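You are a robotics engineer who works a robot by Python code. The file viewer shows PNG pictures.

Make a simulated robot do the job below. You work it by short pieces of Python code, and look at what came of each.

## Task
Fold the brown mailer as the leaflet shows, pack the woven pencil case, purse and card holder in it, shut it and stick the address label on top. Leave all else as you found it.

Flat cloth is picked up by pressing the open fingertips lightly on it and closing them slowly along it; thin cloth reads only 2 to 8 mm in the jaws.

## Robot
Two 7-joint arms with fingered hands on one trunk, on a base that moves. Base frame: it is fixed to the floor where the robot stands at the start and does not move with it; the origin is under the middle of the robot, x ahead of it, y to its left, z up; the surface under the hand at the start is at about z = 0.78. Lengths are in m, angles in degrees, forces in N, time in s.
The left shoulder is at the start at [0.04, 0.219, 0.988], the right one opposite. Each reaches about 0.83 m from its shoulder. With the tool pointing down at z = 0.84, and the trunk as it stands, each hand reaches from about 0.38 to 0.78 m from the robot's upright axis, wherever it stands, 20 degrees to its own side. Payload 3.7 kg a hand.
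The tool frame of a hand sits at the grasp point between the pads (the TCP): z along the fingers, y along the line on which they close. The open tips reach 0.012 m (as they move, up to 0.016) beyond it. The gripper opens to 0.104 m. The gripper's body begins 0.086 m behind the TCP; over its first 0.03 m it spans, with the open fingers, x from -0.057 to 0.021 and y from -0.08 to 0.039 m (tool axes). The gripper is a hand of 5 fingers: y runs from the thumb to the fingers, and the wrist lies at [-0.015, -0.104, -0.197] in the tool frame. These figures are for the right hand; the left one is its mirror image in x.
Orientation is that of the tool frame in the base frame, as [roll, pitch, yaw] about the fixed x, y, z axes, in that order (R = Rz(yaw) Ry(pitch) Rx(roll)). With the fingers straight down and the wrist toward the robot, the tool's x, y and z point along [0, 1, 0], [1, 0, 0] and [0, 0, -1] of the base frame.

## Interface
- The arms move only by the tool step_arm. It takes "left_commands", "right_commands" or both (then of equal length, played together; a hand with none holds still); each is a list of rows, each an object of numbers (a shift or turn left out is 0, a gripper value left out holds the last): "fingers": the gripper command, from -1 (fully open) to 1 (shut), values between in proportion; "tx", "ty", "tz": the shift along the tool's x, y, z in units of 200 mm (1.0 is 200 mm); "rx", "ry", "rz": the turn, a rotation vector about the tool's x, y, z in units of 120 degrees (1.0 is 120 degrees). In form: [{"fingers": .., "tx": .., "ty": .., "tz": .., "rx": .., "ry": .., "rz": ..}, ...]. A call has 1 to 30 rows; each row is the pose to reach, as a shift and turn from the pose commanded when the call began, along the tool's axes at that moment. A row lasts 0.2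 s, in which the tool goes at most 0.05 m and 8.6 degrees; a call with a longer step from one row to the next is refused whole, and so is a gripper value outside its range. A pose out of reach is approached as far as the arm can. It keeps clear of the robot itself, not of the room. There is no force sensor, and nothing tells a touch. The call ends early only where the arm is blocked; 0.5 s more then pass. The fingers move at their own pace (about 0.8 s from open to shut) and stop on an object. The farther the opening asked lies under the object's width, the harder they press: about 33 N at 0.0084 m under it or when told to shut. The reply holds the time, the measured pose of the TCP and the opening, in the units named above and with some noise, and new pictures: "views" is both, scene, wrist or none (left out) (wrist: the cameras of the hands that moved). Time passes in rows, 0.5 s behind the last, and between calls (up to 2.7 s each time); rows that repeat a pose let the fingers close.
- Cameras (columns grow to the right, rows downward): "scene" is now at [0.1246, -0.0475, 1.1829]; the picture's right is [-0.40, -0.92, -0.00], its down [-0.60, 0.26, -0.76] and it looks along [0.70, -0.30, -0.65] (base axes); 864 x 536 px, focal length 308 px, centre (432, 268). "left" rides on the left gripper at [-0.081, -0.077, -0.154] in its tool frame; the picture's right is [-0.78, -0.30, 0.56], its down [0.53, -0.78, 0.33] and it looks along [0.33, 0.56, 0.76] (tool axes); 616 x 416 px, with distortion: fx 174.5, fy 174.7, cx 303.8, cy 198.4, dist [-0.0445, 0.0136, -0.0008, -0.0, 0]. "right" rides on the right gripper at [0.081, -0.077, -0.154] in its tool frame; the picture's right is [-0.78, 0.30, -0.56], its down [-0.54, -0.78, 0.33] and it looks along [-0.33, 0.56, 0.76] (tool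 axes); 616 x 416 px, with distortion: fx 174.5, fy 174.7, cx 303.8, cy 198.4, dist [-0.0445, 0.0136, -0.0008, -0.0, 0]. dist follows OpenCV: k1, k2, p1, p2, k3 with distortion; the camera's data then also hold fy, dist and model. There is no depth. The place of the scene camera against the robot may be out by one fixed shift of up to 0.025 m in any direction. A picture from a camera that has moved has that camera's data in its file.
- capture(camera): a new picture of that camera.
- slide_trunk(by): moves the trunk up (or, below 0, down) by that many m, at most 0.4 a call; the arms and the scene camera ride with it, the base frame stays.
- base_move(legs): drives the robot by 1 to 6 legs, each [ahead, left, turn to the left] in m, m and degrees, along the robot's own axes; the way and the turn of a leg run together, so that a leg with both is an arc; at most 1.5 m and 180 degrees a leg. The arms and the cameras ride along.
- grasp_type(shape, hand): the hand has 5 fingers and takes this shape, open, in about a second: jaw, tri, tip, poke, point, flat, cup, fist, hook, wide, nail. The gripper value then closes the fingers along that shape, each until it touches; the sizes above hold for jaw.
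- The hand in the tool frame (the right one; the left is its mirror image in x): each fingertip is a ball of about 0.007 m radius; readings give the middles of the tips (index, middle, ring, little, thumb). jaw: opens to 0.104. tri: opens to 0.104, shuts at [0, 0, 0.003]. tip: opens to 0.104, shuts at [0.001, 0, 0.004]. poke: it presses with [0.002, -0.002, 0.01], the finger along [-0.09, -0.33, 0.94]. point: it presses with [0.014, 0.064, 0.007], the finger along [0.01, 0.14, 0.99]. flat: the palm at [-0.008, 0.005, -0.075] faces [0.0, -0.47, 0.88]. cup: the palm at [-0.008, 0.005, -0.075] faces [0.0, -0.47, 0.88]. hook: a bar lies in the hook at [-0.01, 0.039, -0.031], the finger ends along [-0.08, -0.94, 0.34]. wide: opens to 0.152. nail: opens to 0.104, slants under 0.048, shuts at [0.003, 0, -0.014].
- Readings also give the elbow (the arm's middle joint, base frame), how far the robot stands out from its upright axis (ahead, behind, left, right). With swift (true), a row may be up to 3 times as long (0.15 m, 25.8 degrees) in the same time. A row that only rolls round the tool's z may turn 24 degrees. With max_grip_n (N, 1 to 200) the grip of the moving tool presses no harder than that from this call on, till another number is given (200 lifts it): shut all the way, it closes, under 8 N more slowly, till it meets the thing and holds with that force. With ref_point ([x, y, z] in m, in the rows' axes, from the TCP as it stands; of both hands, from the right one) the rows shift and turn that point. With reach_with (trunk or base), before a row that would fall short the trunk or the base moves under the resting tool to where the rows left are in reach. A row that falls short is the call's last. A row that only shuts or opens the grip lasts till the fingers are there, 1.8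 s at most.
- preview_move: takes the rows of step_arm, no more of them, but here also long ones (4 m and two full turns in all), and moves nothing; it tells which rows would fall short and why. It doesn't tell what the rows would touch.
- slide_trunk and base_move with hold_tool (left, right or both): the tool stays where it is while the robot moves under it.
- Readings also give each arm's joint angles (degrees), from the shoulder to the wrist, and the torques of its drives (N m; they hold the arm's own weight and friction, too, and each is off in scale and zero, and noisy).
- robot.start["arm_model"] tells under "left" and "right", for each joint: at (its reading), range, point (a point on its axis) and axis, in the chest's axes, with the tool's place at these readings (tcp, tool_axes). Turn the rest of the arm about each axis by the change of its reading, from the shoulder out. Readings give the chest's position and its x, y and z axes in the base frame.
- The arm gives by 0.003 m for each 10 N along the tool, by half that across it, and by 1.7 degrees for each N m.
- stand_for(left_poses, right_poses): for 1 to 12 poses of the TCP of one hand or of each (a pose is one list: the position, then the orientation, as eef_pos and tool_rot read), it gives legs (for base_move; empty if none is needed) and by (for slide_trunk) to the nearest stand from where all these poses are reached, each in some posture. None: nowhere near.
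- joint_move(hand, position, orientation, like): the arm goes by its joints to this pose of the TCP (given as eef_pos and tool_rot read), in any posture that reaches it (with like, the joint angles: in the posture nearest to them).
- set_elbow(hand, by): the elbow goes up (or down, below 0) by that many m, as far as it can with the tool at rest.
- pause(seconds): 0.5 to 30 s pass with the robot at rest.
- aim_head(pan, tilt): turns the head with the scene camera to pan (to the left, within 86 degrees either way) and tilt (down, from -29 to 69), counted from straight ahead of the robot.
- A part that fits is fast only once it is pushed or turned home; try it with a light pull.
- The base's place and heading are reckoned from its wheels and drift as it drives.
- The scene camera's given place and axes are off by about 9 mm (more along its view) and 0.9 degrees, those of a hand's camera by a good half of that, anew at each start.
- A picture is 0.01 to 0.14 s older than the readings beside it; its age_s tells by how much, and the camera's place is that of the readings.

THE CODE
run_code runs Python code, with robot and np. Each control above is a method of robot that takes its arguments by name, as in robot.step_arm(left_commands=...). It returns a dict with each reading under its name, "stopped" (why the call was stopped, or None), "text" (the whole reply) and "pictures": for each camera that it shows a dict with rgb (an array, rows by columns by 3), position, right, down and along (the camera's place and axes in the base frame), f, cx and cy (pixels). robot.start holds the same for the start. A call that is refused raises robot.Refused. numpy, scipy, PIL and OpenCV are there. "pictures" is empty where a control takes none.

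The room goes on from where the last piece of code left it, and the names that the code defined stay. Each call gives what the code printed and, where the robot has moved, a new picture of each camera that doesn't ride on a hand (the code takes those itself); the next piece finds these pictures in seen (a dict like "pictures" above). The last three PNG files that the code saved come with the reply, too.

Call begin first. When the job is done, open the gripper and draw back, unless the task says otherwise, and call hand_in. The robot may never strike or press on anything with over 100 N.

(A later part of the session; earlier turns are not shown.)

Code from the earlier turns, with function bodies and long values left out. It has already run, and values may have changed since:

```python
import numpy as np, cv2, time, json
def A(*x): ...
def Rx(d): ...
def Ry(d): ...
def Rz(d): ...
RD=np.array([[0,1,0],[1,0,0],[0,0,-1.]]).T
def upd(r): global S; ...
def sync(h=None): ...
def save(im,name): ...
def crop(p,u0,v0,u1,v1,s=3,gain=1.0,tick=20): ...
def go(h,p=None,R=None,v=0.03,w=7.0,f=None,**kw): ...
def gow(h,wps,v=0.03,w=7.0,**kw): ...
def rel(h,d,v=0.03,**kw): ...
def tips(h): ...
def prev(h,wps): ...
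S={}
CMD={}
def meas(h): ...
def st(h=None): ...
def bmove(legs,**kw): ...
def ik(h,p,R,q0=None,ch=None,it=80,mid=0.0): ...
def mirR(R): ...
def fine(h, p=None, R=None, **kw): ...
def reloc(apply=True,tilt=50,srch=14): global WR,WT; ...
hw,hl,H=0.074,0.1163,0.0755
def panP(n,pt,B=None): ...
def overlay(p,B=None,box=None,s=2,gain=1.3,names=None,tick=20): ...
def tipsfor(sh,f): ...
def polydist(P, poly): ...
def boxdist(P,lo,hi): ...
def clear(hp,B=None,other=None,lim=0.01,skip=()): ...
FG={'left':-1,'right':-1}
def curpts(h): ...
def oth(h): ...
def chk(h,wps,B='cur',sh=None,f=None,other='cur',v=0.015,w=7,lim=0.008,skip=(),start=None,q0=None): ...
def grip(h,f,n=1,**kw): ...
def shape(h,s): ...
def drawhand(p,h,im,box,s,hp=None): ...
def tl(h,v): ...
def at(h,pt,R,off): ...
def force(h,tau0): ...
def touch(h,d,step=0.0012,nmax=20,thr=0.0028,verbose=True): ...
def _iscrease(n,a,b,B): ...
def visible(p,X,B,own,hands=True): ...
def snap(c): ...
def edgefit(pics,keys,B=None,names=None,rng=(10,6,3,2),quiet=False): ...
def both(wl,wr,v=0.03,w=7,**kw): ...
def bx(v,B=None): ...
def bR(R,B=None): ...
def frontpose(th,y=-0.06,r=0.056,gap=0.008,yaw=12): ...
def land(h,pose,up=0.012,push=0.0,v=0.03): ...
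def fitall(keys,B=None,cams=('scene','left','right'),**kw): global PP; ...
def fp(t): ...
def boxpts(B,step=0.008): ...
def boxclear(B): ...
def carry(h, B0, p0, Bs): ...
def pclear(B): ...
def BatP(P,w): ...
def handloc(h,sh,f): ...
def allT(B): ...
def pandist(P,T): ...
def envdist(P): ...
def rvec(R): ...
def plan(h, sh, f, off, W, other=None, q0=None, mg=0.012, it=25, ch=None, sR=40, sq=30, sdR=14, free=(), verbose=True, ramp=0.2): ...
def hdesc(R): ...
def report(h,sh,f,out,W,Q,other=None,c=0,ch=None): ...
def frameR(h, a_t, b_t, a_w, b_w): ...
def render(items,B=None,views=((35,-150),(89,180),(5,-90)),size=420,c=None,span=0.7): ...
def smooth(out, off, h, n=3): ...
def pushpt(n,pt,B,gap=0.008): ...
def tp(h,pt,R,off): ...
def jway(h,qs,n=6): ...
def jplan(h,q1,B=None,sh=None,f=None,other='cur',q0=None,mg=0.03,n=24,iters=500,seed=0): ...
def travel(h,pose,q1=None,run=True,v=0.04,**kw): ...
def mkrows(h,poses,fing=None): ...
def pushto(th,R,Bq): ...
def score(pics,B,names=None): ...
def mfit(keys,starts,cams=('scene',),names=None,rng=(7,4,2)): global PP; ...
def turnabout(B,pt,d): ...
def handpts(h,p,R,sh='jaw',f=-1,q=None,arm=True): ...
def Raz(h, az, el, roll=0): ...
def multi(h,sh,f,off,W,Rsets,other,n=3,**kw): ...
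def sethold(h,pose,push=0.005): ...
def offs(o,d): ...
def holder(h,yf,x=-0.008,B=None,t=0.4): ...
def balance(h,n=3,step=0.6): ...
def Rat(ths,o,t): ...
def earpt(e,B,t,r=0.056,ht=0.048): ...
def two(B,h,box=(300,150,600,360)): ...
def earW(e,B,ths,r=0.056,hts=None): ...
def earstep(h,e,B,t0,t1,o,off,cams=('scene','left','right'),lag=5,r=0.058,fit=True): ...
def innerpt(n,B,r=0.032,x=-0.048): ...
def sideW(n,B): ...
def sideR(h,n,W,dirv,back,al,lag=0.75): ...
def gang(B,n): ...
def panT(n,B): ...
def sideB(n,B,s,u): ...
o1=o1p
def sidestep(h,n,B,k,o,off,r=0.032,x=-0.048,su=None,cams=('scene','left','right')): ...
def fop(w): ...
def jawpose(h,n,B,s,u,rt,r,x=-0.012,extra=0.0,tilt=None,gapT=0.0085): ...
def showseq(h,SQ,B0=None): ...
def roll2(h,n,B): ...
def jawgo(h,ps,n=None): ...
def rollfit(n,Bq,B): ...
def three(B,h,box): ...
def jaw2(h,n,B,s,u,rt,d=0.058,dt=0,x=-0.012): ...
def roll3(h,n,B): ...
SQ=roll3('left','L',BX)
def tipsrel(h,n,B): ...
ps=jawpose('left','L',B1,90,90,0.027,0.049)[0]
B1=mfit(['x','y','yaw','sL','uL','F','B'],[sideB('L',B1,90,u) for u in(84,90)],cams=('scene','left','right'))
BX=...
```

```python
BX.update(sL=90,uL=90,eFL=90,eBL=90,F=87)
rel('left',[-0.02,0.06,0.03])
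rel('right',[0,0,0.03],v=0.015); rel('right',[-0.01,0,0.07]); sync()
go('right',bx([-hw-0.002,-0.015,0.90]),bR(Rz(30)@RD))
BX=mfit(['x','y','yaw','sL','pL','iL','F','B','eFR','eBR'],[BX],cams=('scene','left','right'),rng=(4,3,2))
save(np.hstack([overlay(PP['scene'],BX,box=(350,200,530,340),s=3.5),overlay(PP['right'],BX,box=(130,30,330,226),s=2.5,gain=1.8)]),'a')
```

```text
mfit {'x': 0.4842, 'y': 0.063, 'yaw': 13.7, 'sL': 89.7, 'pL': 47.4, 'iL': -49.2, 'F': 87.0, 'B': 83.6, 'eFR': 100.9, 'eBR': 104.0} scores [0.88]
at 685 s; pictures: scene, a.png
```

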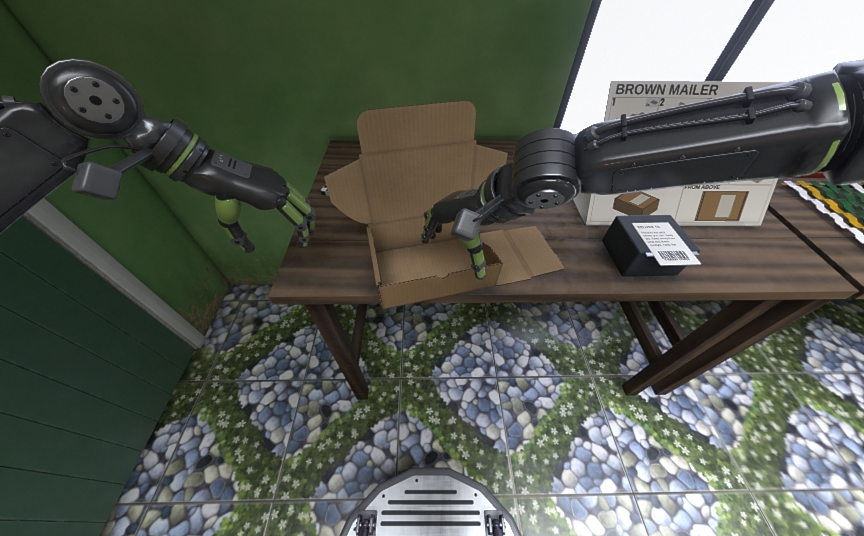

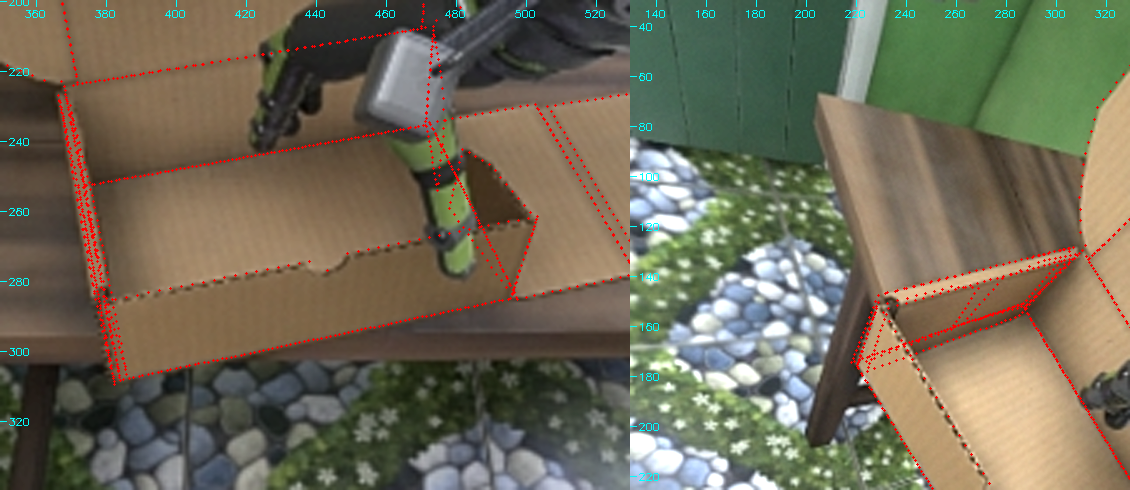

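```python
BX.update(pL=0,iL=0,sL=90,uL=90)
def shiftbox(B0,Bs,yb=-0.015):
    pin=(bx([-hw-0.002,yb,0.822],B0),bR(Rz(6)@RD,B0))
    grip('right',fop(0.05),2); go('right',pin[0]+A(0,0,0.07),pin[1]); fine('right'); go('right',*pin,v=0.015); grip('right',0.6); grip('right',1,2,max_grip_n=15)
    B1=mfit(['x','y','yaw'],[turnabout(B0,[-hw,yb,0],d) for d in(-4,0,4)],cams=('scene','right'))
    gow('right',carry('right',B1,CMD['right'],[dict(B,z=B1['z']) for B in Bs]),v=0.012,w=3)
    B1=mfit(['x','y','yaw'],[turnabout(Bs[-1],[-hw,yb,0],d) for d in(-4,0,4,8,15)],cams=('scene','right'))
    grip('right',0.6); grip('right',fop(0.05),2); rel('right',[0,0,0.07],v=0.02)
    return mfit(['x','y','yaw','F','B'],[turnabout(B1,[-hw,yb,0],d) for d in(-3,0,3)],cams=('scene','left','right'))
go('left',[0.42,0.40,1.0],Rz(-50)@RD)
BX=shiftbox(BX,[dict(BX,x=0.48,y=0.10,yaw=0),dict(BX,x=0.476,y=0.14,yaw=-13)])
go('right',[0.40,-0.06,0.98],Rz(30)@RD)
bmove([[0,0.055,0]]); reloc()
BX=mfit(['x','y','yaw','F','B','eFR','eBR'],[BX],cams=('scene','left','right'))
```

```text
mfit {'x': 0.4811, 'y': 0.0634, 'yaw': 13.9} scores [0.89, 0.89, 0.89]
mfit {'x': 0.4747, 'y': 0.141, 'yaw': -11.5} scores [0.87, 0.86, 0.86, 0.6]
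mfit {'x': 0.4735, 'y': 0.1415, 'yaw': -11.0, 'F': 87.4, 'B': 83.5} scores [0.79, 0.79, 0.79]
base [-0.0549  0.127   0.    ] -0.7602213790886787
reloc 396 [ 0.0002 -0.0003  0.0139] med 0.0001
mfit {'x': 0.4748, 'y': 0.1416, 'yaw': -11.3, 'F': 87.1, 'B': 83.9, 'eFR': 100.7, 'eBR': 98.8} scores [0.86]
at 707 s; pictures: scene
```

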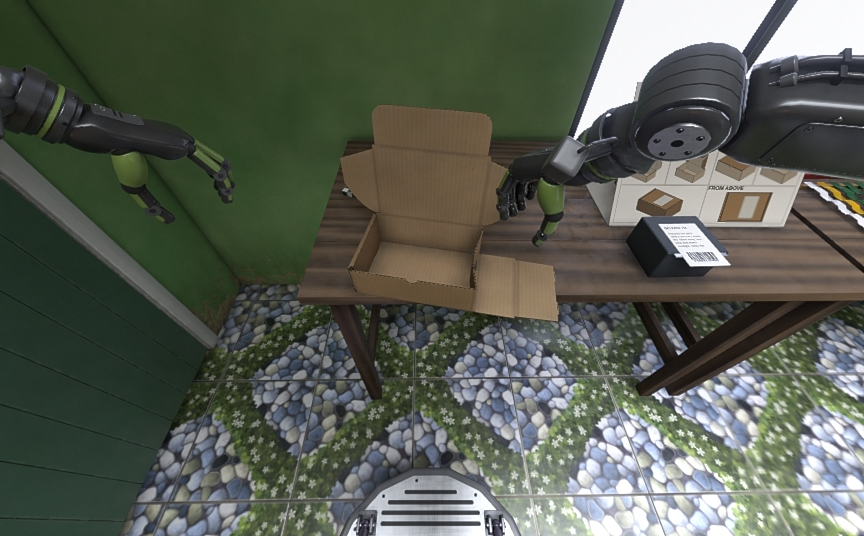

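```python
fH=fop(0.04); tH=tipsfor('jaw',fH)
R=bR(Rz(-90)@RD@Rx(0.3)); hL=(at('left',bx([0.0,0.023,0.7905]),R,tH[1]),R); qh=ik('left',*hL)[0]; HPL=handpts('left',*hL,'jaw',fH,qh); print(clear(HPL,BX,lim=0.02))
grip('left',fH,2); up=(hL[0]+A(0,0,0.10),hL[1]); travel('left',up); go('left',hL[0]+A(0,0,0.04),hL[1],v=0.015); land('left',hL,push=0.008); st('left'); print(tips('left')[[0,1,4],2])
shape('right','point'); FG['right']=1; grip('right',1,3); pnt=A(S['right_fingertips'][0]); print(pnt)
HPL=curpts('left')
SEQ=[(0,0),(15,2),(30,4),(45,5),(62,6),(80,10),(89,27),(90,42),(90,56)]
W1=sideW('R',BX); print(W1[0]['p'])
o1r,Q1r=multi('right','point',1,pnt,W1,[[bR(mirR(Rz(-12.9)@o[1])) for o in o1]],HPL)
```

```text
{'table': ('f0', 4), 'base': ('f0', 1), 'eFL': ('f4', 8), 'eBL': ('f4', 19), 'sL': ('f4', 12), 'pL': ('f4', 8), 'iL': ('f4', 4)}
jplan cost 0.5 worst 0.006
left p [0.4742 0.1914 0.7956] err [ 0.4 -1.1  9. ] deg 0.6 w 0.0409 jaw q [ 64  24 -64  66  96 -77 -68] el [0.26 0.45 0.99]
[0.7914 0.7924 0.7926]
[ 0.0126  0.0623 -0.0007]
[ 0.3827 -0.0754  0.7732]
costs [np.float64(22.5)]
cost 22.5
[ 0.365 -0.135  0.787] axis az14 el12, y [ 0.3  1.  -0. ] q [  16   62  -78  104 -104  -61   49]  iR:f0/2
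[ 0.365 -0.133  0.819] axis az15 el14, y [ 0.2  1.  -0. ] q [  17   66  -78  109 -104  -60   48]  iR:f0/1
[ 0.368 -0.122  0.849] axis az16 el15, y [ 0.2  1.  -0. ] q [  19   67  -78  114 -102  -59   45]  iR:f0/0
[ 0.375 -0.104  0.878] axis az18 el9, y [ 0.2  1.  -0.1] q [ 25  72 -78 124 -90 -49  38]  iR:f0/-1
[ 0.386 -0.077  0.902] axis az21 el4, y [ 0.1  1.  -0.1] q [ 32  73 -78 130 -76 -40  30]  iR:f0/-2
[ 0.402 -0.039  0.913] axis az27 el-1, y [ 0.   1.  -0.1] q [ 40  71 -77 131 -59 -29  23]  iR:f0/-3
[ 0.414 -0.003  0.903] axis az29 el-9, y [-0.  1. -0.] q [ 48  64 -80 131 -31 -28   7]  iR:f0/-3
[0.419 0.011 0.889] axis az29 el-21, y [-0.   1.  -0.1] q [ 56  60 -82 131   3 -33 -13]  iR:f0/-2
[0.419 0.019 0.885] axis az20 el-38, y [ 0.   0.9 -0.3] q [ 68  49 -82 130  32 -59 -27]  pR:f4/6 iR:f0/-2
at 724 s; pictures: scene
```

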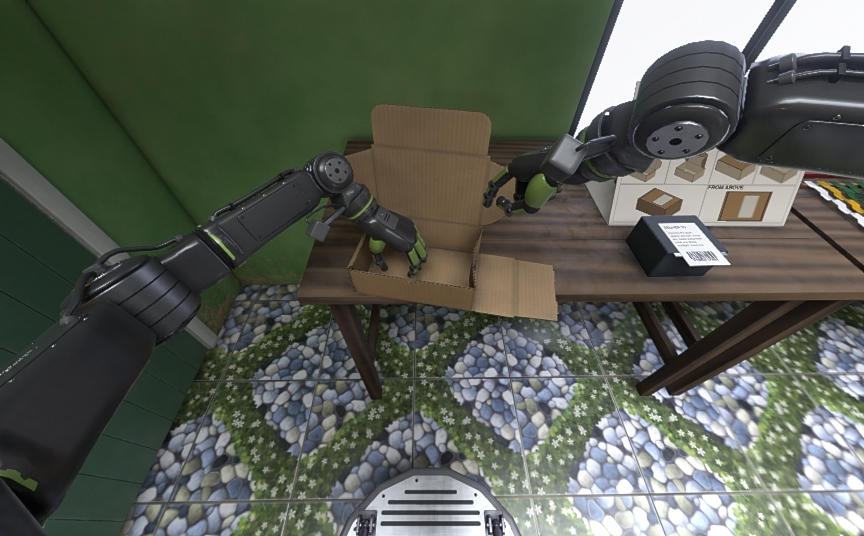

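```python
Q_=bR(np.eye(3)); pre=offs(o1r[0],Q_@A(-0.035,0.0,-0.015))
wps=travel('right',pre,ik('right',*pre,Q1r[0])[0],run=False,iters=900,mg=0.04); print([np.round(p+R@pnt,2).tolist() for p,R in wps]); chk('right',wps[1::2],lim=0.025)
```

```text
jplan cost 14.0 worst -0.000
[[0.38, 0.0, 0.89], [0.33, -0.03, 0.82], [0.3, -0.08, 0.72], [0.28, -0.14, 0.61], [0.24, -0.18, 0.51], [0.14, -0.18, 0.44], [-0.01, -0.18, 0.43], [-0.13, -0.19, 0.48], [-0.15, -0.2, 0.52], [-0.05, -0.18, 0.54], [0.15, -0.12, 0.6], [0.35, -0.07, 0.76]]
r [ 0.269 -0.057  0.82 ] m10  
r [ 0.247 -0.193  0.627] m11  
r [ 0.153 -0.229  0.487] m28  
r [-0.108 -0.239  0.51 ] m42  
r [-0.05  -0.233  0.569] m42  
r [ 0.33  -0.128  0.772] m31  iR:f0/19
at 724 s; pictures: scene
```

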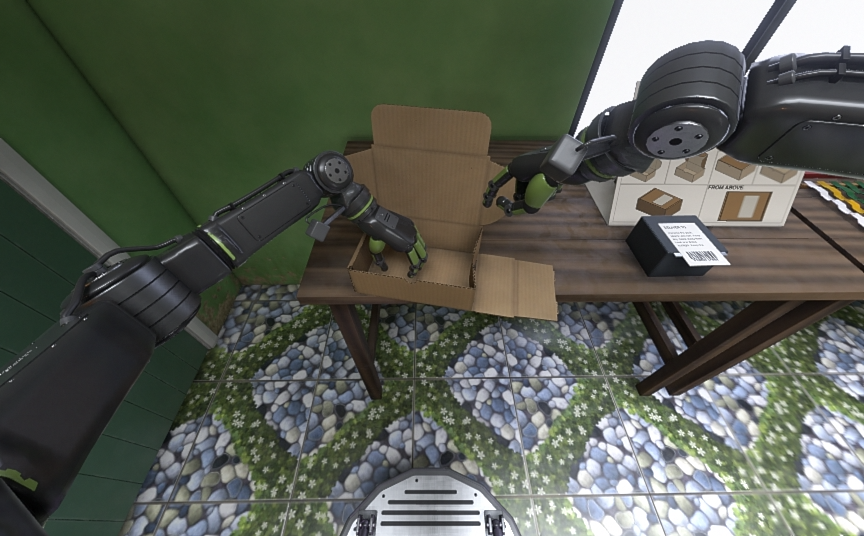

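```python
ap=[offs(o1r[8],[-0.01,-0.06,0.04]),offs(o1r[7],[-0.02,-0.07,0.02]),offs(o1r[5],[-0.03,-0.05,0]),offs(o1r[3],[-0.04,-0.01,-0.01]),offs(o1r[1],Q_@A(-0.045,0,0)),offs(o1r[0],Q_@A(-0.045,0,-0.015))]
chk('right',ap,lim=0.015); tx=prev('right',ap+o1r).split('\n')[0]; print(tx[:200])
assert 'every' in tx
gow('right',ap,v=0.03,w=8); fine('right'); st('right')
go('right',*offs(o1r[0],[0,0,-0.012]),v=0.01)
B1=BX
for k in(1,2,3,4,5):
    B1=sidestep('right','R',B1,k,o1r,pnt)
    if B1['sR']<SEQ[k][0]-15: print('behind'); break
two(B1,'left',(330,150,630,360))
```

```text
r [ 0.409 -0.041  0.925] m9  
r [ 0.399 -0.059  0.909] m7  
r [ 0.372 -0.089  0.913] m8  
r [ 0.335 -0.114  0.868] m11  
r [ 0.321 -0.124  0.819] m20  
r [ 0.321 -0.126  0.772] m31  iR:f0/13
every row is in reach
right p [ 0.3215 -0.1253  0.7745] err [1.  0.6 2. ] deg 0.2 w 0.0959 point q [  30   62 -104  106  -99  -75   43] el [ 0.06 -0.37  0.96]
mfit {'x': 0.4744, 'y': 0.1431, 'yaw': -11.2, 'sR': 15.2, 'uR': 2.4} scores [0.77, 0.77, 0.77, 0.76]
mfit {'x': 0.475, 'y': 0.1429, 'yaw': -11.0, 'sR': 30.7, 'uR': 4.0} scores [0.75, 0.75, 0.75, 0.75]
mfit {'x': 0.4754, 'y': 0.1427, 'yaw': -11.2, 'sR': 45.9, 'uR': 3.6} scores [0.73, 0.73, 0.73, 0.73]
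mfit {'x': 0.4746, 'y': 0.1426, 'yaw': -11.1, 'sR': 64.1, 'uR': 4.8} scores [0.81, 0.81, 0.81, 0.81]
mfit {'x': 0.475, 'y': 0.143, 'yaw': -11.0, 'sR': 82.3, 'uR': 5.3} scores [0.77, 0.77, 0.77, 0.77]
at 740 s; pictures: scene, a.png
```

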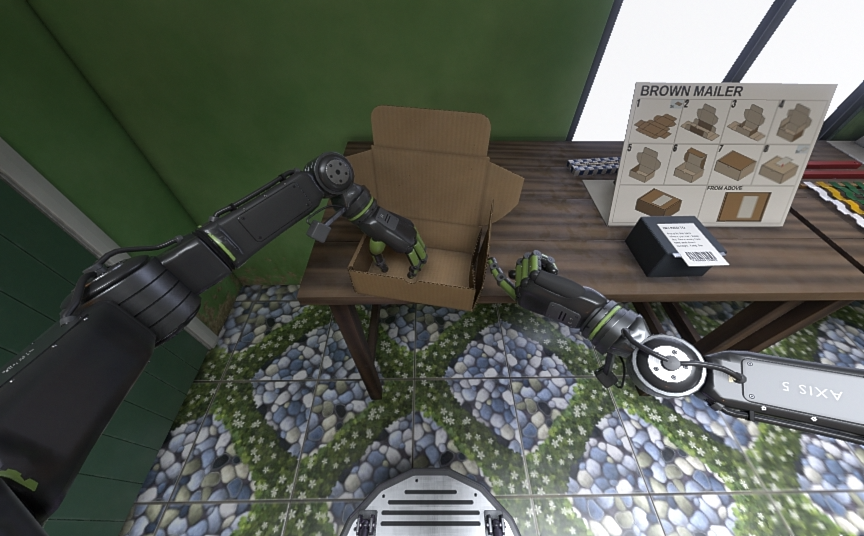

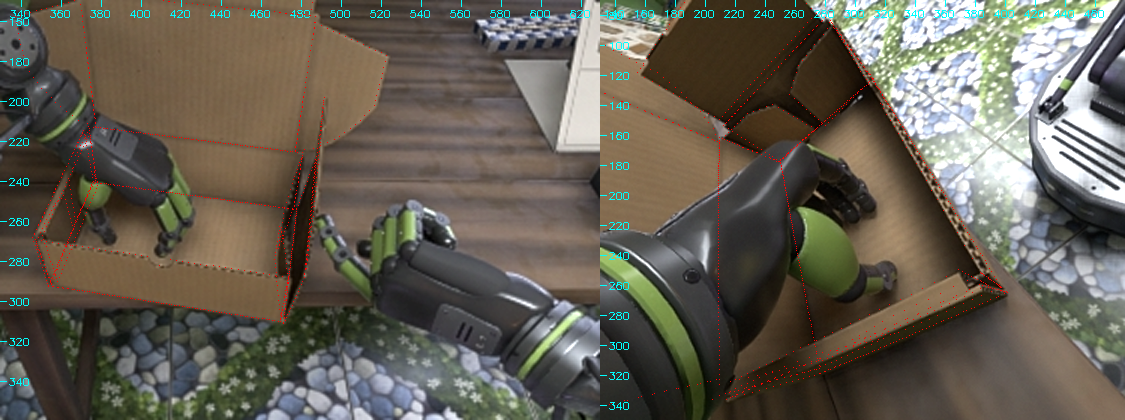

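```python
for k in(6,7,8): B1=sidestep('right','R',B1,k,o1r,pnt,r=0.034)
ex=tp('right',innerpt('R',sideB('R',B1,90,63),0.038,-0.042),bR(Ry(8))@Rz(11)@o1r[8][1],pnt); chk('right',[ex],B=sideB('R',B1,90,63),start=(ex[0]+A(0,0,0.001),ex[1]))
if B1['sR']>84:
    go('right',*ex,v=0.008,w=4); B1=mfit(['x','y','yaw','sR','uR'],[sideB('R',B1,90,u) for u in(55,62)],cams=('scene','left','right'))
for k in(7,6): go('right',*tp('right',innerpt('R',sideB('R',B1,*SEQ[k])),o1r[8][1],pnt),v=0.015,w=6)
go('right',CMD['right'][0]+bR(np.eye(3))@A(-0.01,-0.05,0.03),o1r[8][1])
go('right',CMD['right'][0]+bR(np.eye(3))@A(0.02,-0.03,0.03),bR(Raz('right',65,-35)))
BX=mfit(['x','y','yaw','sR','uR','F','B'],[sideB('R',B1,s,u) for s in(62,70) for u in(34,42)],cams=('scene','left','right'))
shape('right','jaw'); st('right')
SQ=roll3('right','R',BX); showseq('right',SQ,BX)
```

```text
mfit {'x': 0.4765, 'y': 0.1434, 'yaw': -10.9, 'sR': 87.6, 'uR': 25.7} scores [0.75, 0.75, 0.75, 0.74]
mfit {'x': 0.4759, 'y': 0.1419, 'yaw': -11.0, 'sR': 91.5, 'uR': 40.8} scores [0.76, 0.75, 0.75, 0.75]
mfit {'x': 0.4758, 'y': 0.1419, 'yaw': -11.2, 'sR': 91.8, 'uR': 53.7} scores [0.76, 0.76, 0.76, 0.73]
r [0.43 0.02 0.87] m21  eFR:f4/4 sR:f4/2 pR:f4/-2 iR:f4/-2
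mfit {'x': 0.4763, 'y': 0.1431, 'yaw': -11.2, 'sR': 91.9, 'uR': 63.2} scores [0.74, 0.74]
mfit {'x': 0.4752, 'y': 0.1434, 'yaw': -11.0, 'sR': 63.1, 'uR': 38.9, 'F': 87.9, 'B': 85.6} scores [0.85, 0.85, 0.84, 0.84]
right p [ 0.4143 -0.0769  0.979 ] err [ 2.5 -1.   1.3] deg 0.4 w 0.0961 jaw q [ 102   76 -105  115  124  -26  -36] el [ 0.08 -0.4   1.13]
r [np.float64(0.037), np.float64(0.037), np.float64(0.037), np.float64(0.037), np.float64(0.041), np.float64(0.044), np.float64(0.049)]
0 [ 0.434 -0.003  0.858] w 0.044 axis az78 el10, y [0.1 0.3 1. ] m28 q6 -86  table:fore/-7 sR:f4/7
1 [0.436 0.005 0.861] w 0.044 axis az78 el4, y [0.1 0.4 0.9] m30 q6 -84  sR:f4/0 pR:f4/6 iR:f1/3
2 [0.441 0.03  0.865] w 0.044 axis az78 el-14, y [0.1 0.7 0.7] m40 q6 -74  sR:f4/0 pR:f4/6 iR:f0/1
3 [0.444 0.045 0.863] w 0.044 axis az78 el-28, y [0.2 0.8 0.6] m45 q6 -69  sR:f4/0 pR:f4/6 iR:f0/-1
4 [0.445 0.05  0.853] w 0.044 axis az78 el-45, y [0.2 0.9 0.3] m45 q6 -69  sR:f4/0 pR:f4/8 iR:f0/-1
5 [0.445 0.051 0.845] w 0.044 axis az78 el-53, y [0.2 1.  0.1] m46 q6 -68  sR:f4/0 iR:f0/-1
6 [0.445 0.052 0.836] w 0.044 axis az78 el-60, y [0.2 1.  0. ] m46 q6 -68  sR:f4/0 iR:f0/-1
7 [0.444 0.049 0.829] w 0.038 axis az78 el-62, y [ 0.2  1.  -0. ] m46 q6 -68  sR:f4/0 iR:f0/-1
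8 [0.444 0.045 0.822] w 0.030 axis az78 el-63, y [ 0.2  1.  -0. ] m47 q6 -67  sR:f4/0 iR:f0/0
9 [0.443 0.041 0.816] w 0.022 axis az78 el-63, y [ 0.2  1.  -0. ] m48 q6 -66  eFR:f1/4 eBR:f2/7 sR:f4/0 iR:f0/0
10 [0.442 0.035 0.812] w 0.010 axis az78 el-66, y [ 0.2  1.  -0.1] m47 q6 -67  eFR:f0/-7 eBR:f2/-4 sR:f4/0 iR:f0/0
at 752 s; pictures: scene
```

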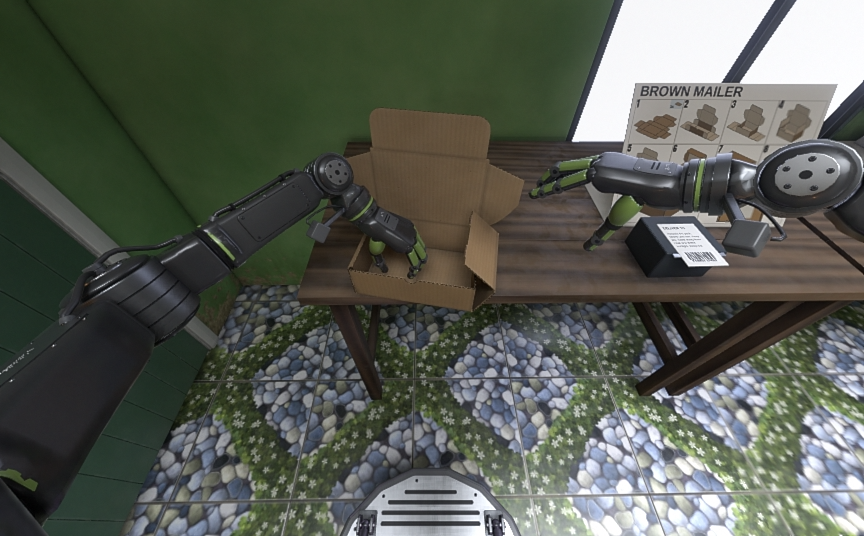

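```python
s0,u0=BX['sR'],BX['uR']
EN=[jawpose('right','R',BX,s0-7,u0,0.06,0.055,tilt=54),jawpose('right','R',BX,s0,u0,0.061,0.055,tilt=52),jawpose('right','R',BX,78,u0,0.062,0.055,tilt=49),jawpose('right','R',BX,89,u0,0.063,0.055,tilt=47),jaw2('right','R',BX,89,u0,0.063,dt=13)[:3]]
showseq('right',EN,BX)
e0=EN[0][0]; pre=(e0[0]-e0[1][:,2]*0.06+A(0,0,0.0),e0[1]); qp=ik('right',*pre,[65,45,-80,90,110,-50,-45],mid=0.2)[0]
print(clear(handpts('right',*pre,'jaw',-1,qp),BX,lim=0.04))
grip('right',-1,max_grip_n=25)
travel('right',pre,qp); st('right')
go('right',e0[0],e0[1],v=0.015)
for i in (1,2,3): jawgo('right',EN[i][0])
B1=rollfit('R',EN[3][1],BX)
jawgo('right',EN[4][0]); B1=rollfit('R',EN[4][1],B1); tipsrel('right','R',B1)
three(B1,'right',(400,180,580,330))
```

```text
0 [0.44  0.023 0.876] w 0.104 axis az78 el-8, y [0.1 0.6 0.8] m44 q6 -70  sR:f4/7
1 [0.441 0.03  0.88 ] w 0.104 axis az78 el-10, y [0.1 0.6 0.8] m41 q6 -73  sR:f4/0 pR:f4/4
2 [0.444 0.046 0.886] w 0.104 axis az78 el-13, y [0.1 0.6 0.8] m42 q6 -72  sR:f4/0 pR:f4/5
3 [0.447 0.059 0.889] w 0.104 axis az78 el-15, y [0.1 0.7 0.7] m44 q6 -70  sR:f4/0 pR:f4/6
4 [0.442 0.038 0.868] w 0.044 axis az78 el-12, y [0.1 0.6 0.8] m41 q6 -73  sR:f4/0 pR:f4/6
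{}
jplan cost 1.2 worst 0.008
right p [ 0.4296 -0.0243  0.91  ] err [-0.6  0.  -0.9] deg 0.3 w 0.0968 jaw q [ 42  53 -50  86 156 -56 -94] el [ 0.12 -0.34  0.97]
mfit {'x': 0.4747, 'y': 0.1415, 'yaw': -11.3, 'sR': 89.4, 'uR': 38.1} scores [0.73, 0.73, 0.73]
mfit {'x': 0.4756, 'y': 0.143, 'yaw': -10.8, 'sR': 78.1, 'uR': 37.8} scores [0.78, 0.77, 0.75]
fingers r [0.07  0.072 0.067] off [-0.0109 -0.012  -0.0151] thumb r 0.052 off -0.0080 y [ 0.049   0.0512  0.0484 -0.0468]
at 765 s; pictures: scene, a.png
```

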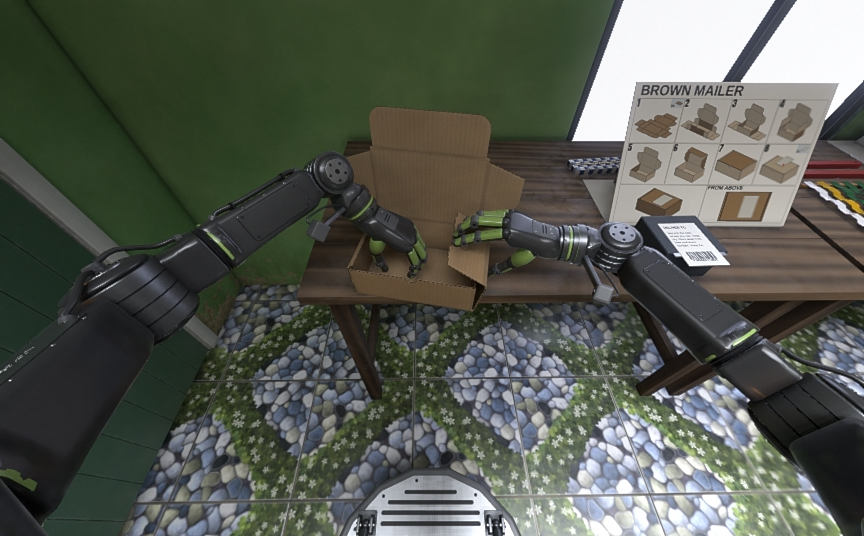

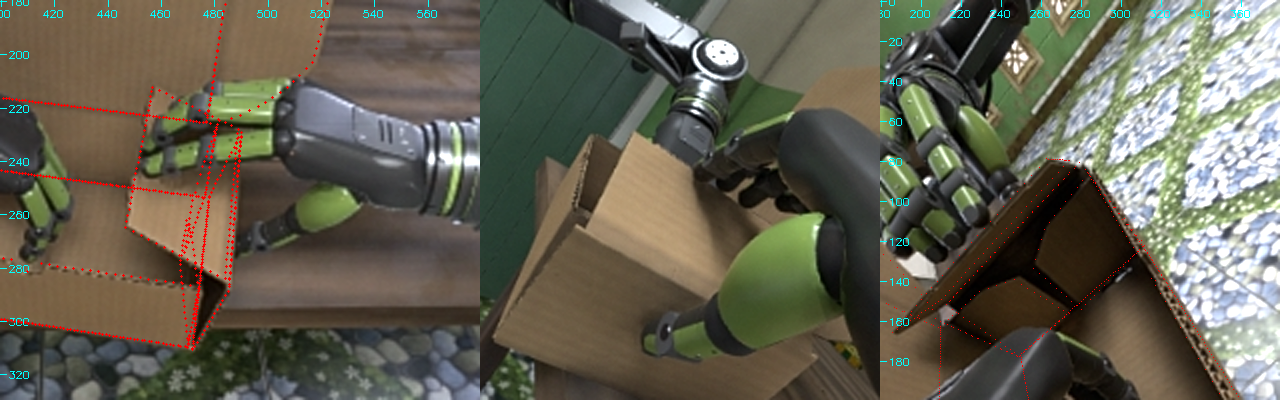

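```python
for k in range(2):
    upd(robot.pause(seconds=0.6)); print(A(S['right_fingertips'])[:,1],S['right_grip_width'])
grip('right',FG['right'],1); print(A(S['right_fingertips'])[:,1],S['right_grip_width'],FG['right'])
B1=rollfit('R',dict(B1,sR=82),B1); tipsrel('right','R',B1)
```

```text
[ 0.0372  0.0401  0.0353  0.0358 -0.0363] 0.0627
[ 0.0309  0.0341  0.0298  0.0314 -0.0299] 0.0487
[ 0.0292  0.0303  0.0298  0.0314 -0.0299] 0.0457 0.14615384615384608
mfit {'x': 0.4755, 'y': 0.1422, 'yaw': -11.0, 'sR': 89.9, 'uR': 36.9} scores [0.8, 0.78, 0.78]
fingers r [0.036 0.037 0.035] off [-0.0157 -0.016  -0.0191] thumb r 0.062 off -0.0040 y [ 0.0292  0.0303  0.0298 -0.0299]
at 769 s; pictures: scene
```

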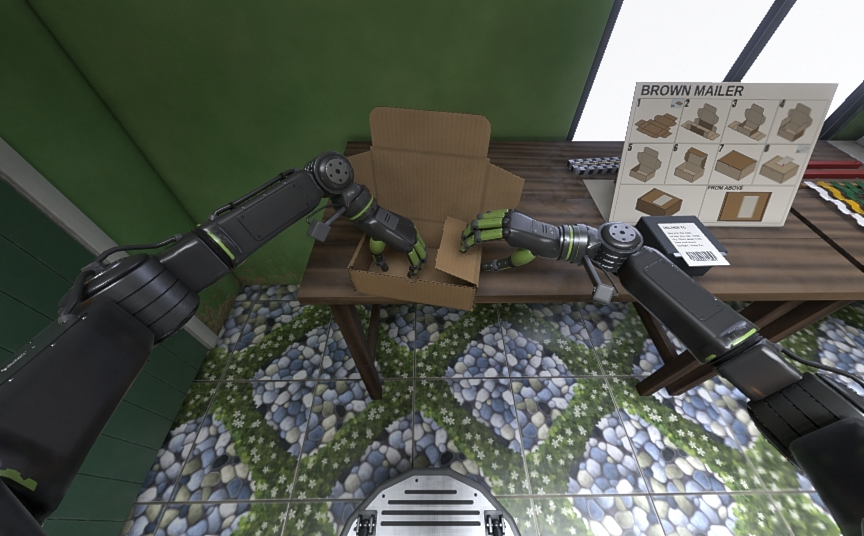

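```python
SQ=roll3('right','R',dict(B1,uR=38))
for i in (3,4,5,6): jawgo('right',(SQ[i][0][0],SQ[i][0][1],FG['right']))
B1=mfit(['x','y','yaw','sR','uR','F','B'],[sideB('R',B1,90,u) for u in(60,66,72)],cams=('scene','left','right')); tipsrel('right','R',B1); st('right')
three(B1,'right',(400,180,580,330))
```

```text
r [np.float64(0.037), np.float64(0.037), np.float64(0.037), np.float64(0.037), np.float64(0.041), np.float64(0.044), np.float64(0.049)]
mfit {'x': 0.4751, 'y': 0.1425, 'yaw': -11.0, 'sR': 89.5, 'uR': 63.7, 'F': 88.6, 'B': 85.2} scores [0.8, 0.8, 0.79]
fingers r [0.054 0.054 0.053] off [-0.0061 -0.0059 -0.0094] thumb r 0.051 off -0.0063 y [ 0.0292  0.029   0.0298 -0.0307]
right p [0.4436 0.0544 0.835 ] err [-1.7  4.1 -1.1] deg 0.3 w 0.0455 jaw q [ 71  36 -76  89  95 -59 -34] el [ 0.24 -0.27  1.03]
at 774 s; pictures: scene, a.png
```

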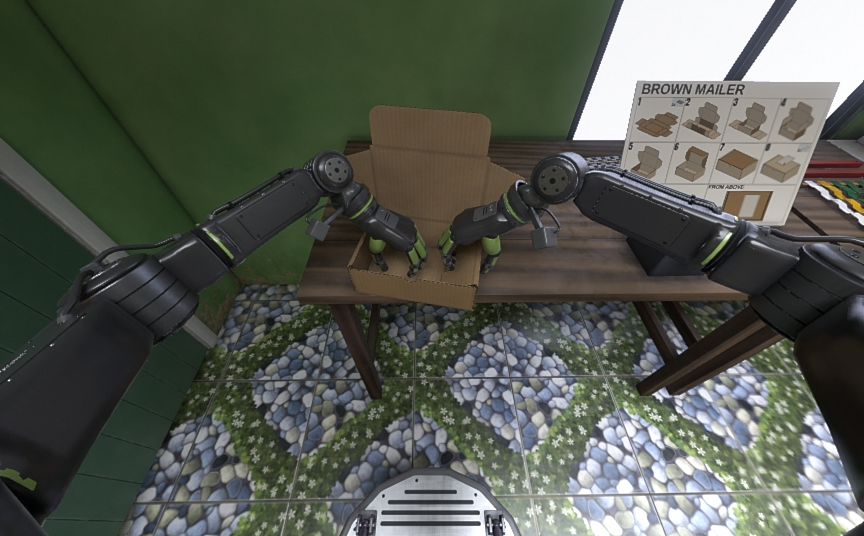

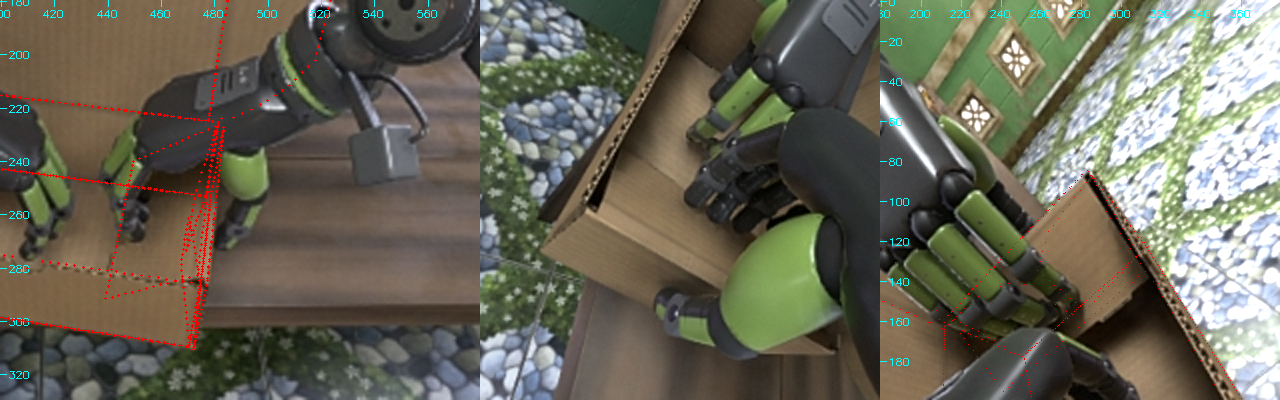

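```python
CMD['right']=(CMD['right'][0]+A(-0.001,0.004,0),CMD['right'][1])
for i in (7,8,9):
    jawgo('right',SQ[i][0]); upd(robot.pause(seconds=0.5)); print(i,'want %.4f'%(SQ[i][2]/2),A(S['right_fingertips'])[[0,1,2,4],1],np.round((meas('right')[0]-CMD['right'][0])*1000,1))
B1=mfit(['x','y','yaw','F','B'],[sideB('R',B1,90,86)],cams=('scene','left','right'))
ps=jawpose('right','R',B1,90,90,0.027,0.049)[0]; jawgo('right',(ps[0]+bR(np.eye(3))@A(0,-0.003,0),ps[1],fop(0.004))); grip('right',1,3)
print(A(S['right_fingertips'])[[0,1,2,4],1],S['right_grip_width'])
grip('right',fop(0.03),2); grip('right',fop(0.05),2); rel('right',[0,0,0.075],v=0.015); rel('right',bR(np.eye(3))@A(-0.01,-0.07,0.03))
B1.update(sR=90,uR=90,eFR=90,eBR=90)
BX=mfit(['x','y','yaw','sR','uR','F','B'],[dict(B1,y=B1['y']+d) for d in(0,0.006)],cams=('scene','left','right'),rng=(5,3,2))
save(np.hstack([overlay(PP['scene'],BX,box=(340,200,510,340),s=4),crop(PP['left'],200,50,340,190,4,2.2,0)]),'a')
```

```text
7 want 0.0257 [ 0.0263  0.0258  0.0234 -0.0242] [-1.7  0.1  1.1]
8 want 0.0220 [ 0.0206  0.0208  0.0218 -0.0195] [-0.9  0.4  2. ]
9 want 0.0177 [ 0.0176  0.0189  0.0182 -0.0146] [-0.4  1.   2.4]
mfit {'x': 0.4748, 'y': 0.1415, 'yaw': -11.3, 'F': 88.6, 'B': 85.4} scores [0.77]
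[ 0.0197  0.0195  0.0188 -0.0119] 0.0221
mfit {'x': 0.4748, 'y': 0.1395, 'yaw': -11.3, 'sR': 81.6, 'uR': 86.1, 'F': 87.9, 'B': 86.0} scores [0.68, 0.65]
at 786 s; pictures: scene, a.png
```

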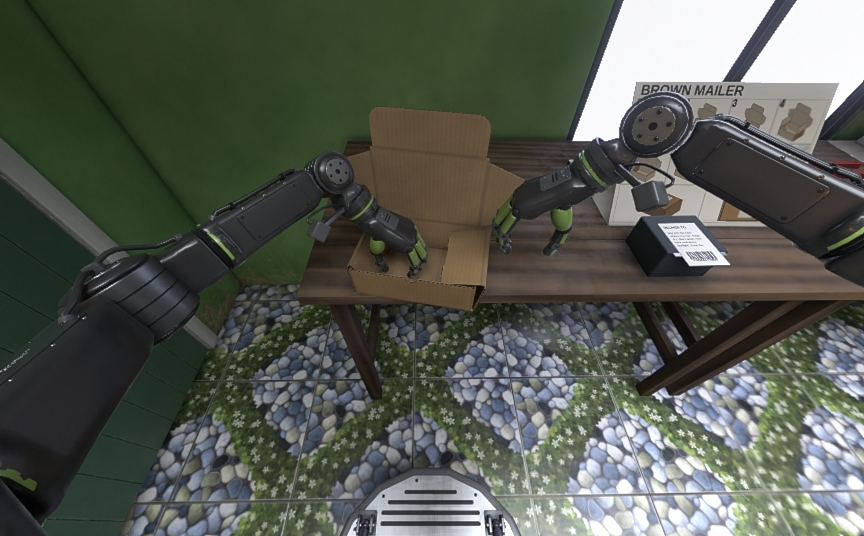

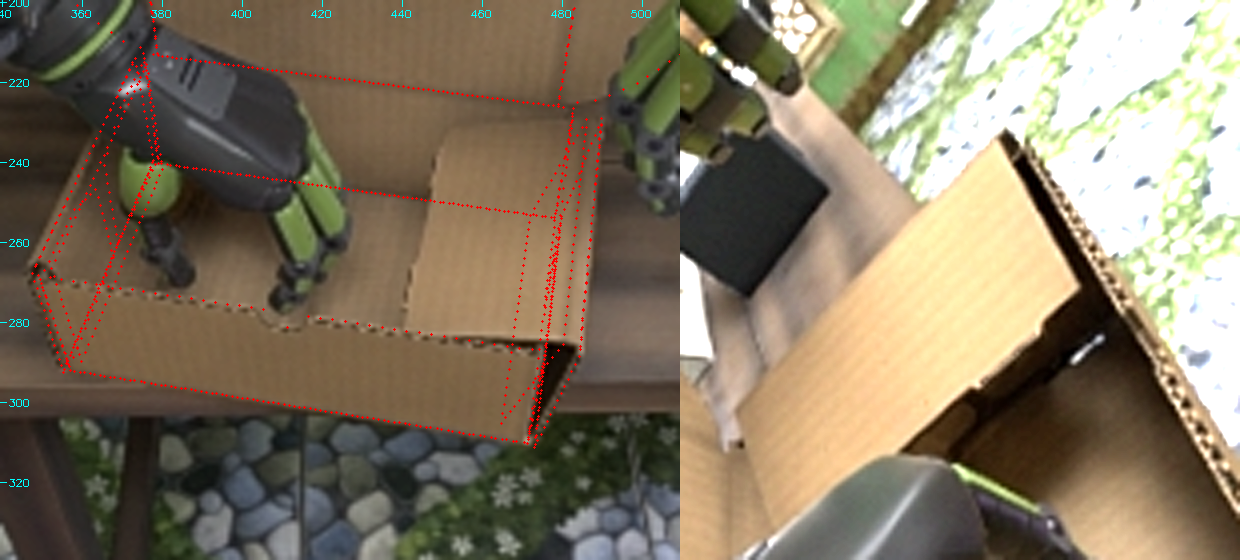

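```python
B1.update(eFR=95,eBR=95)
BX=mfit(['x','y','yaw','sR','uR','F','B'],[sideB('R',B1,s,u) for s in(74,82) for u in(55,62,68)],cams=('scene','left','right'))
s0,u0=BX['sR'],BX['uR']
grip('right',fop(0.0444),2,max_grip_n=200)
EN=[jaw2('right','R',BX,s0-5,u0,0.06,dt=6)[:3],jaw2('right','R',BX,s0,u0,0.06,dt=3)[:3],jaw2('right','R',BX,90,u0,0.056)[:3],jaw2('right','R',BX,90,66,0.05)[:3],
    jawpose('right','R',BX,90,71,0.040,0.053),jawpose('right','R',BX,90,77,0.031,0.055),jawpose('right','R',BX,90,83,0.024,0.057),jawpose('right','R',BX,90,90,0.022,0.057)]
showseq('right',EN,BX)
e0=EN[0][0]; pre=(e0[0]-e0[1][:,2]*0.045,e0[1]); go('right',*pre); fine('right'); go('right',*e0[:2],v=0.012)
for i in(1,2,3): jawgo('right',EN[i][0][:2]+(FG['right'],))
for i in (4,5,6):
    jawgo('right',EN[i][0]); upd(robot.pause(seconds=0.5)); print(i,'want %.4f'%(EN[i][2]/2),A(S['right_fingertips'])[[0,1,2,4],1],np.round((meas('right')[0]-CMD['right'][0])*1000,1))
B1=mfit(['x','y','yaw','sR','uR','F','B'],[sideB('R',BX,90,u) for u in(78,83)],cams=('scene','left','right')); tipsrel('right','R',B1)
save(np.hstack([crop(PP['right'],230,160,370,300,4,1.6,0),crop(PP['left'],200,70,340,210,4,2.2,0)]),'a')
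```

```text
mfit {'x': 0.475, 'y': 0.1396, 'yaw': -11.4, 'sR': 81.4, 'uR': 56.3, 'F': 87.8, 'B': 86.0} scores [0.73, 0.73, 0.72, 0.72]
0 [0.441 0.029 0.855] w 0.044 axis az78 el-32, y [0.2 0.9 0.5] m53 q6 -56  sR:f4/5 iR:f0/5
1 [0.442 0.036 0.853] w 0.044 axis az78 el-40, y [0.2 0.9 0.4] m52 q6 -61  sR:f4/0 iR:f1/2
2 [0.444 0.046 0.847] w 0.044 axis az78 el-47, y [0.2 0.9 0.3] m50 q6 -64  sR:f4/0 iR:f0/-1
3 [0.444 0.048 0.834] w 0.044 axis az78 el-61, y [0.2 1.  0. ] m46 q6 -68  sR:f4/0 iR:f0/-1
4 [0.444 0.046 0.825] w 0.041 axis az78 el-61, y [0.2 1.  0. ] m48 q6 -66  sR:f4/0 iR:f0/-1
5 [0.443 0.043 0.815] w 0.034 axis az78 el-62, y [ 0.2  1.  -0. ] m48 q6 -66  sR:f4/0 iR:f0/0
6 [0.442 0.038 0.807] w 0.024 axis az78 el-64, y [ 0.2  1.  -0. ] m48 q6 -66  sR:f4/0 iR:f1/0
7 [0.441 0.032 0.804] w 0.011 axis az78 el-71, y [ 0.2  1.  -0.2] m44 q6 -70  eFR:f0/-1 eBR:f2/0 sR:f4/0 pR:f4/7 iR:f1/0
4 want 0.0273 [ 0.0277  0.0279  0.029  -0.0278] [ 0.5 -1.3 -0.5]
5 want 0.0236 [ 0.0248  0.0246  0.0238 -0.0251] [ 1.  -1.2  0.5]
6 want 0.0188 [ 0.0207  0.021   0.0189 -0.0152] [1.6 2.  4.1]
mfit {'x': 0.4741, 'y': 0.1379, 'yaw': -11.6, 'sR': 92.4, 'uR': 74.8, 'F': 90.5, 'B': 88.2} scores [0.77, 0.77]
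fingers r [0.055 0.056 0.052] off [0.0017 0.0018 0.0018] thumb r 0.029 off -0.0021 y [ 0.0207  0.021   0.0189 -0.0152]
at 799 s; pictures: scene, a.png
```

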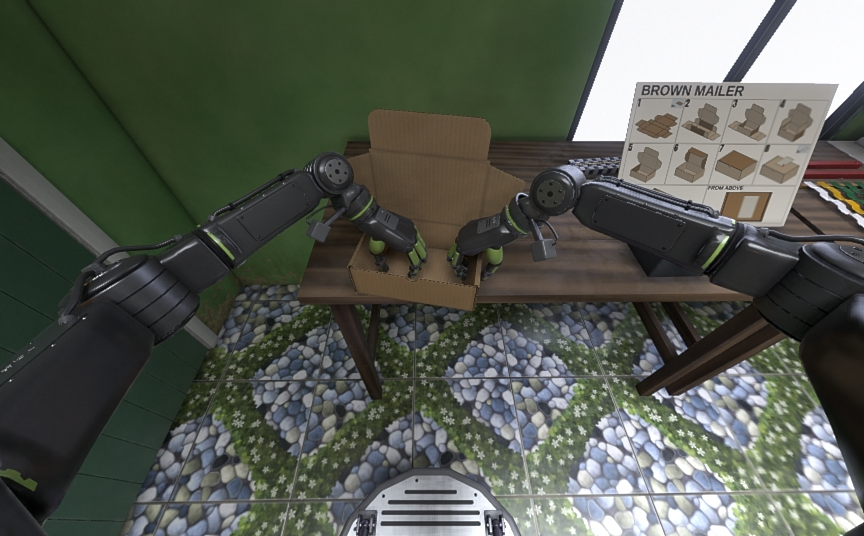

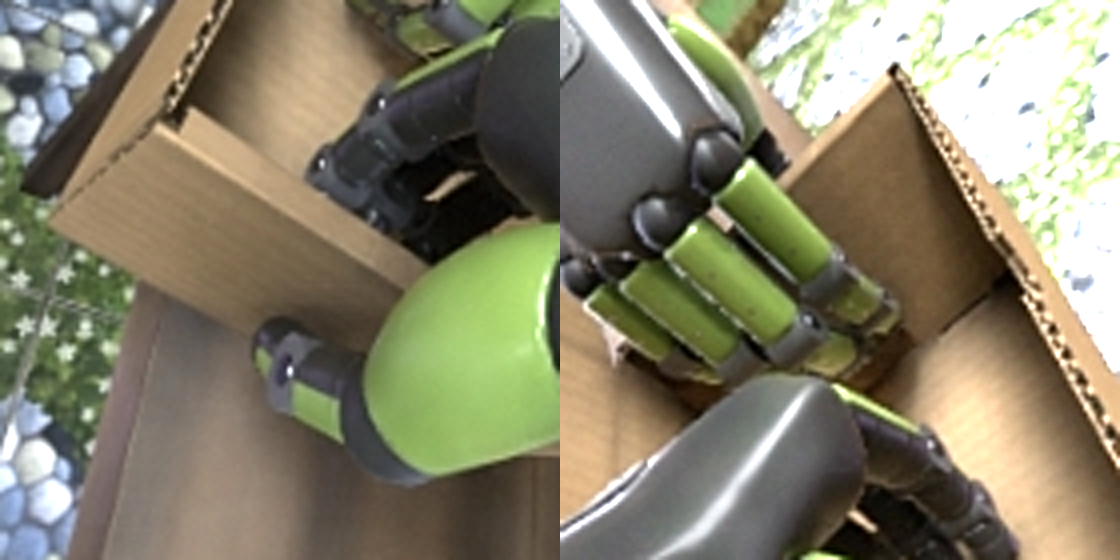

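```python
def rep(h): print(A(S[h+'_fingertips'])[[0,1,2,4],1],S[h+'_grip_width'],np.round((meas(h)[0]-CMD[h][0])*1000,1))
Q_=bR(np.eye(3))
rel('right',Q_@A(0,-0.001,0.005),v=0.005); rep('right')
grip('right',1,1); rep('right')
rel('right',Q_@A(0,-0.004,0.001),v=0.003); rep('right')
upd(robot.pause(seconds=1.0)); rep('right')
```

```text
[ 0.0211  0.021   0.0189 -0.0152] 0.0271 [ 0.6  2.  -0.2]
[ 0.0129  0.014   0.0153 -0.0055] 0.0192 [ 0.6 -3.9 -2.4]
[ 0.0121  0.0126  0.0137 -0.0057] 0.0124 [-0.1  1.  -1.6]
[ 0.0125  0.0126  0.0128 -0.0061] 0.0123 [-0.5  1.  -1.5]
at 803 s; pictures: scene
```

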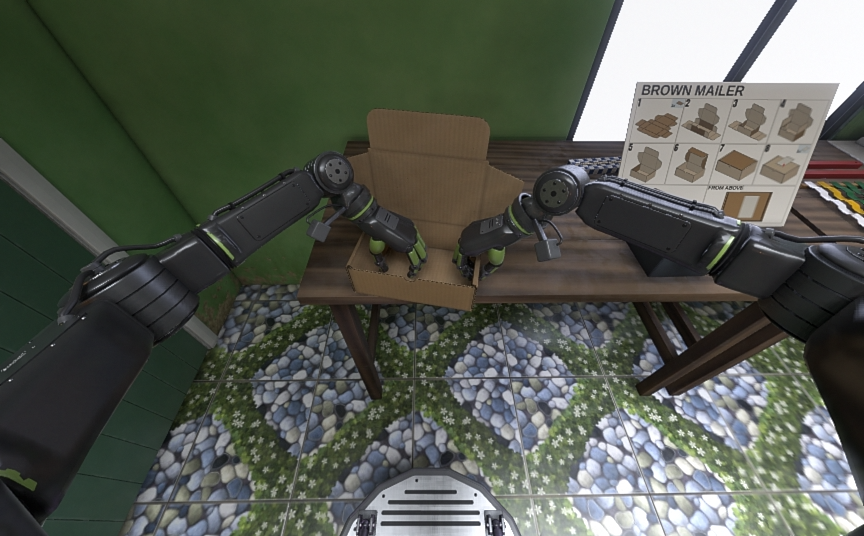

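```python
rel('right',[0,0,-0.003],v=0.003); rep('right')
grip('right',fop(0.03),2); grip('right',fop(0.05),2); rel('right',[0,0,0.08],v=0.015); rel('right',bR(np.eye(3))@A(-0.01,-0.07,0.03))
B1.update(sR=90,uR=90,eFR=90,eBR=90)
a=snap('left')
rel('left',[0,0,0.03],v=0.015); rel('left',[0,0,0.07]); rel('left',bR(np.eye(3))@A(-0.01,0.13,0.02)); sync()
BX=mfit(['x','y','yaw','sR','uR','sL','uL','F','B','lid'],[dict(B1,y=B1['y']+d) for d in(0,0.006)],cams=('scene','left','right'),rng=(5,3,2))
save(np.hstack([overlay(PP['scene'],BX,box=(335,200,495,320),s=4,names=[]),crop(a,200,60,320,180,4,2.2,0)]),'a')
```

```text
[ 0.0125  0.0126  0.0128 -0.0061] 0.0123 [-0.4  1.1  1.3]
mfit {'x': 0.4709, 'y': 0.1467, 'yaw': -14.5, 'sR': 102.9, 'uR': 82.2, 'sL': 86.8, 'uL': 84.6, 'F': 90.4, 'B': 88.8, 'lid': 0.3} scores [0.58, 0.51]
at 812 s; pictures: scene, a.png
```

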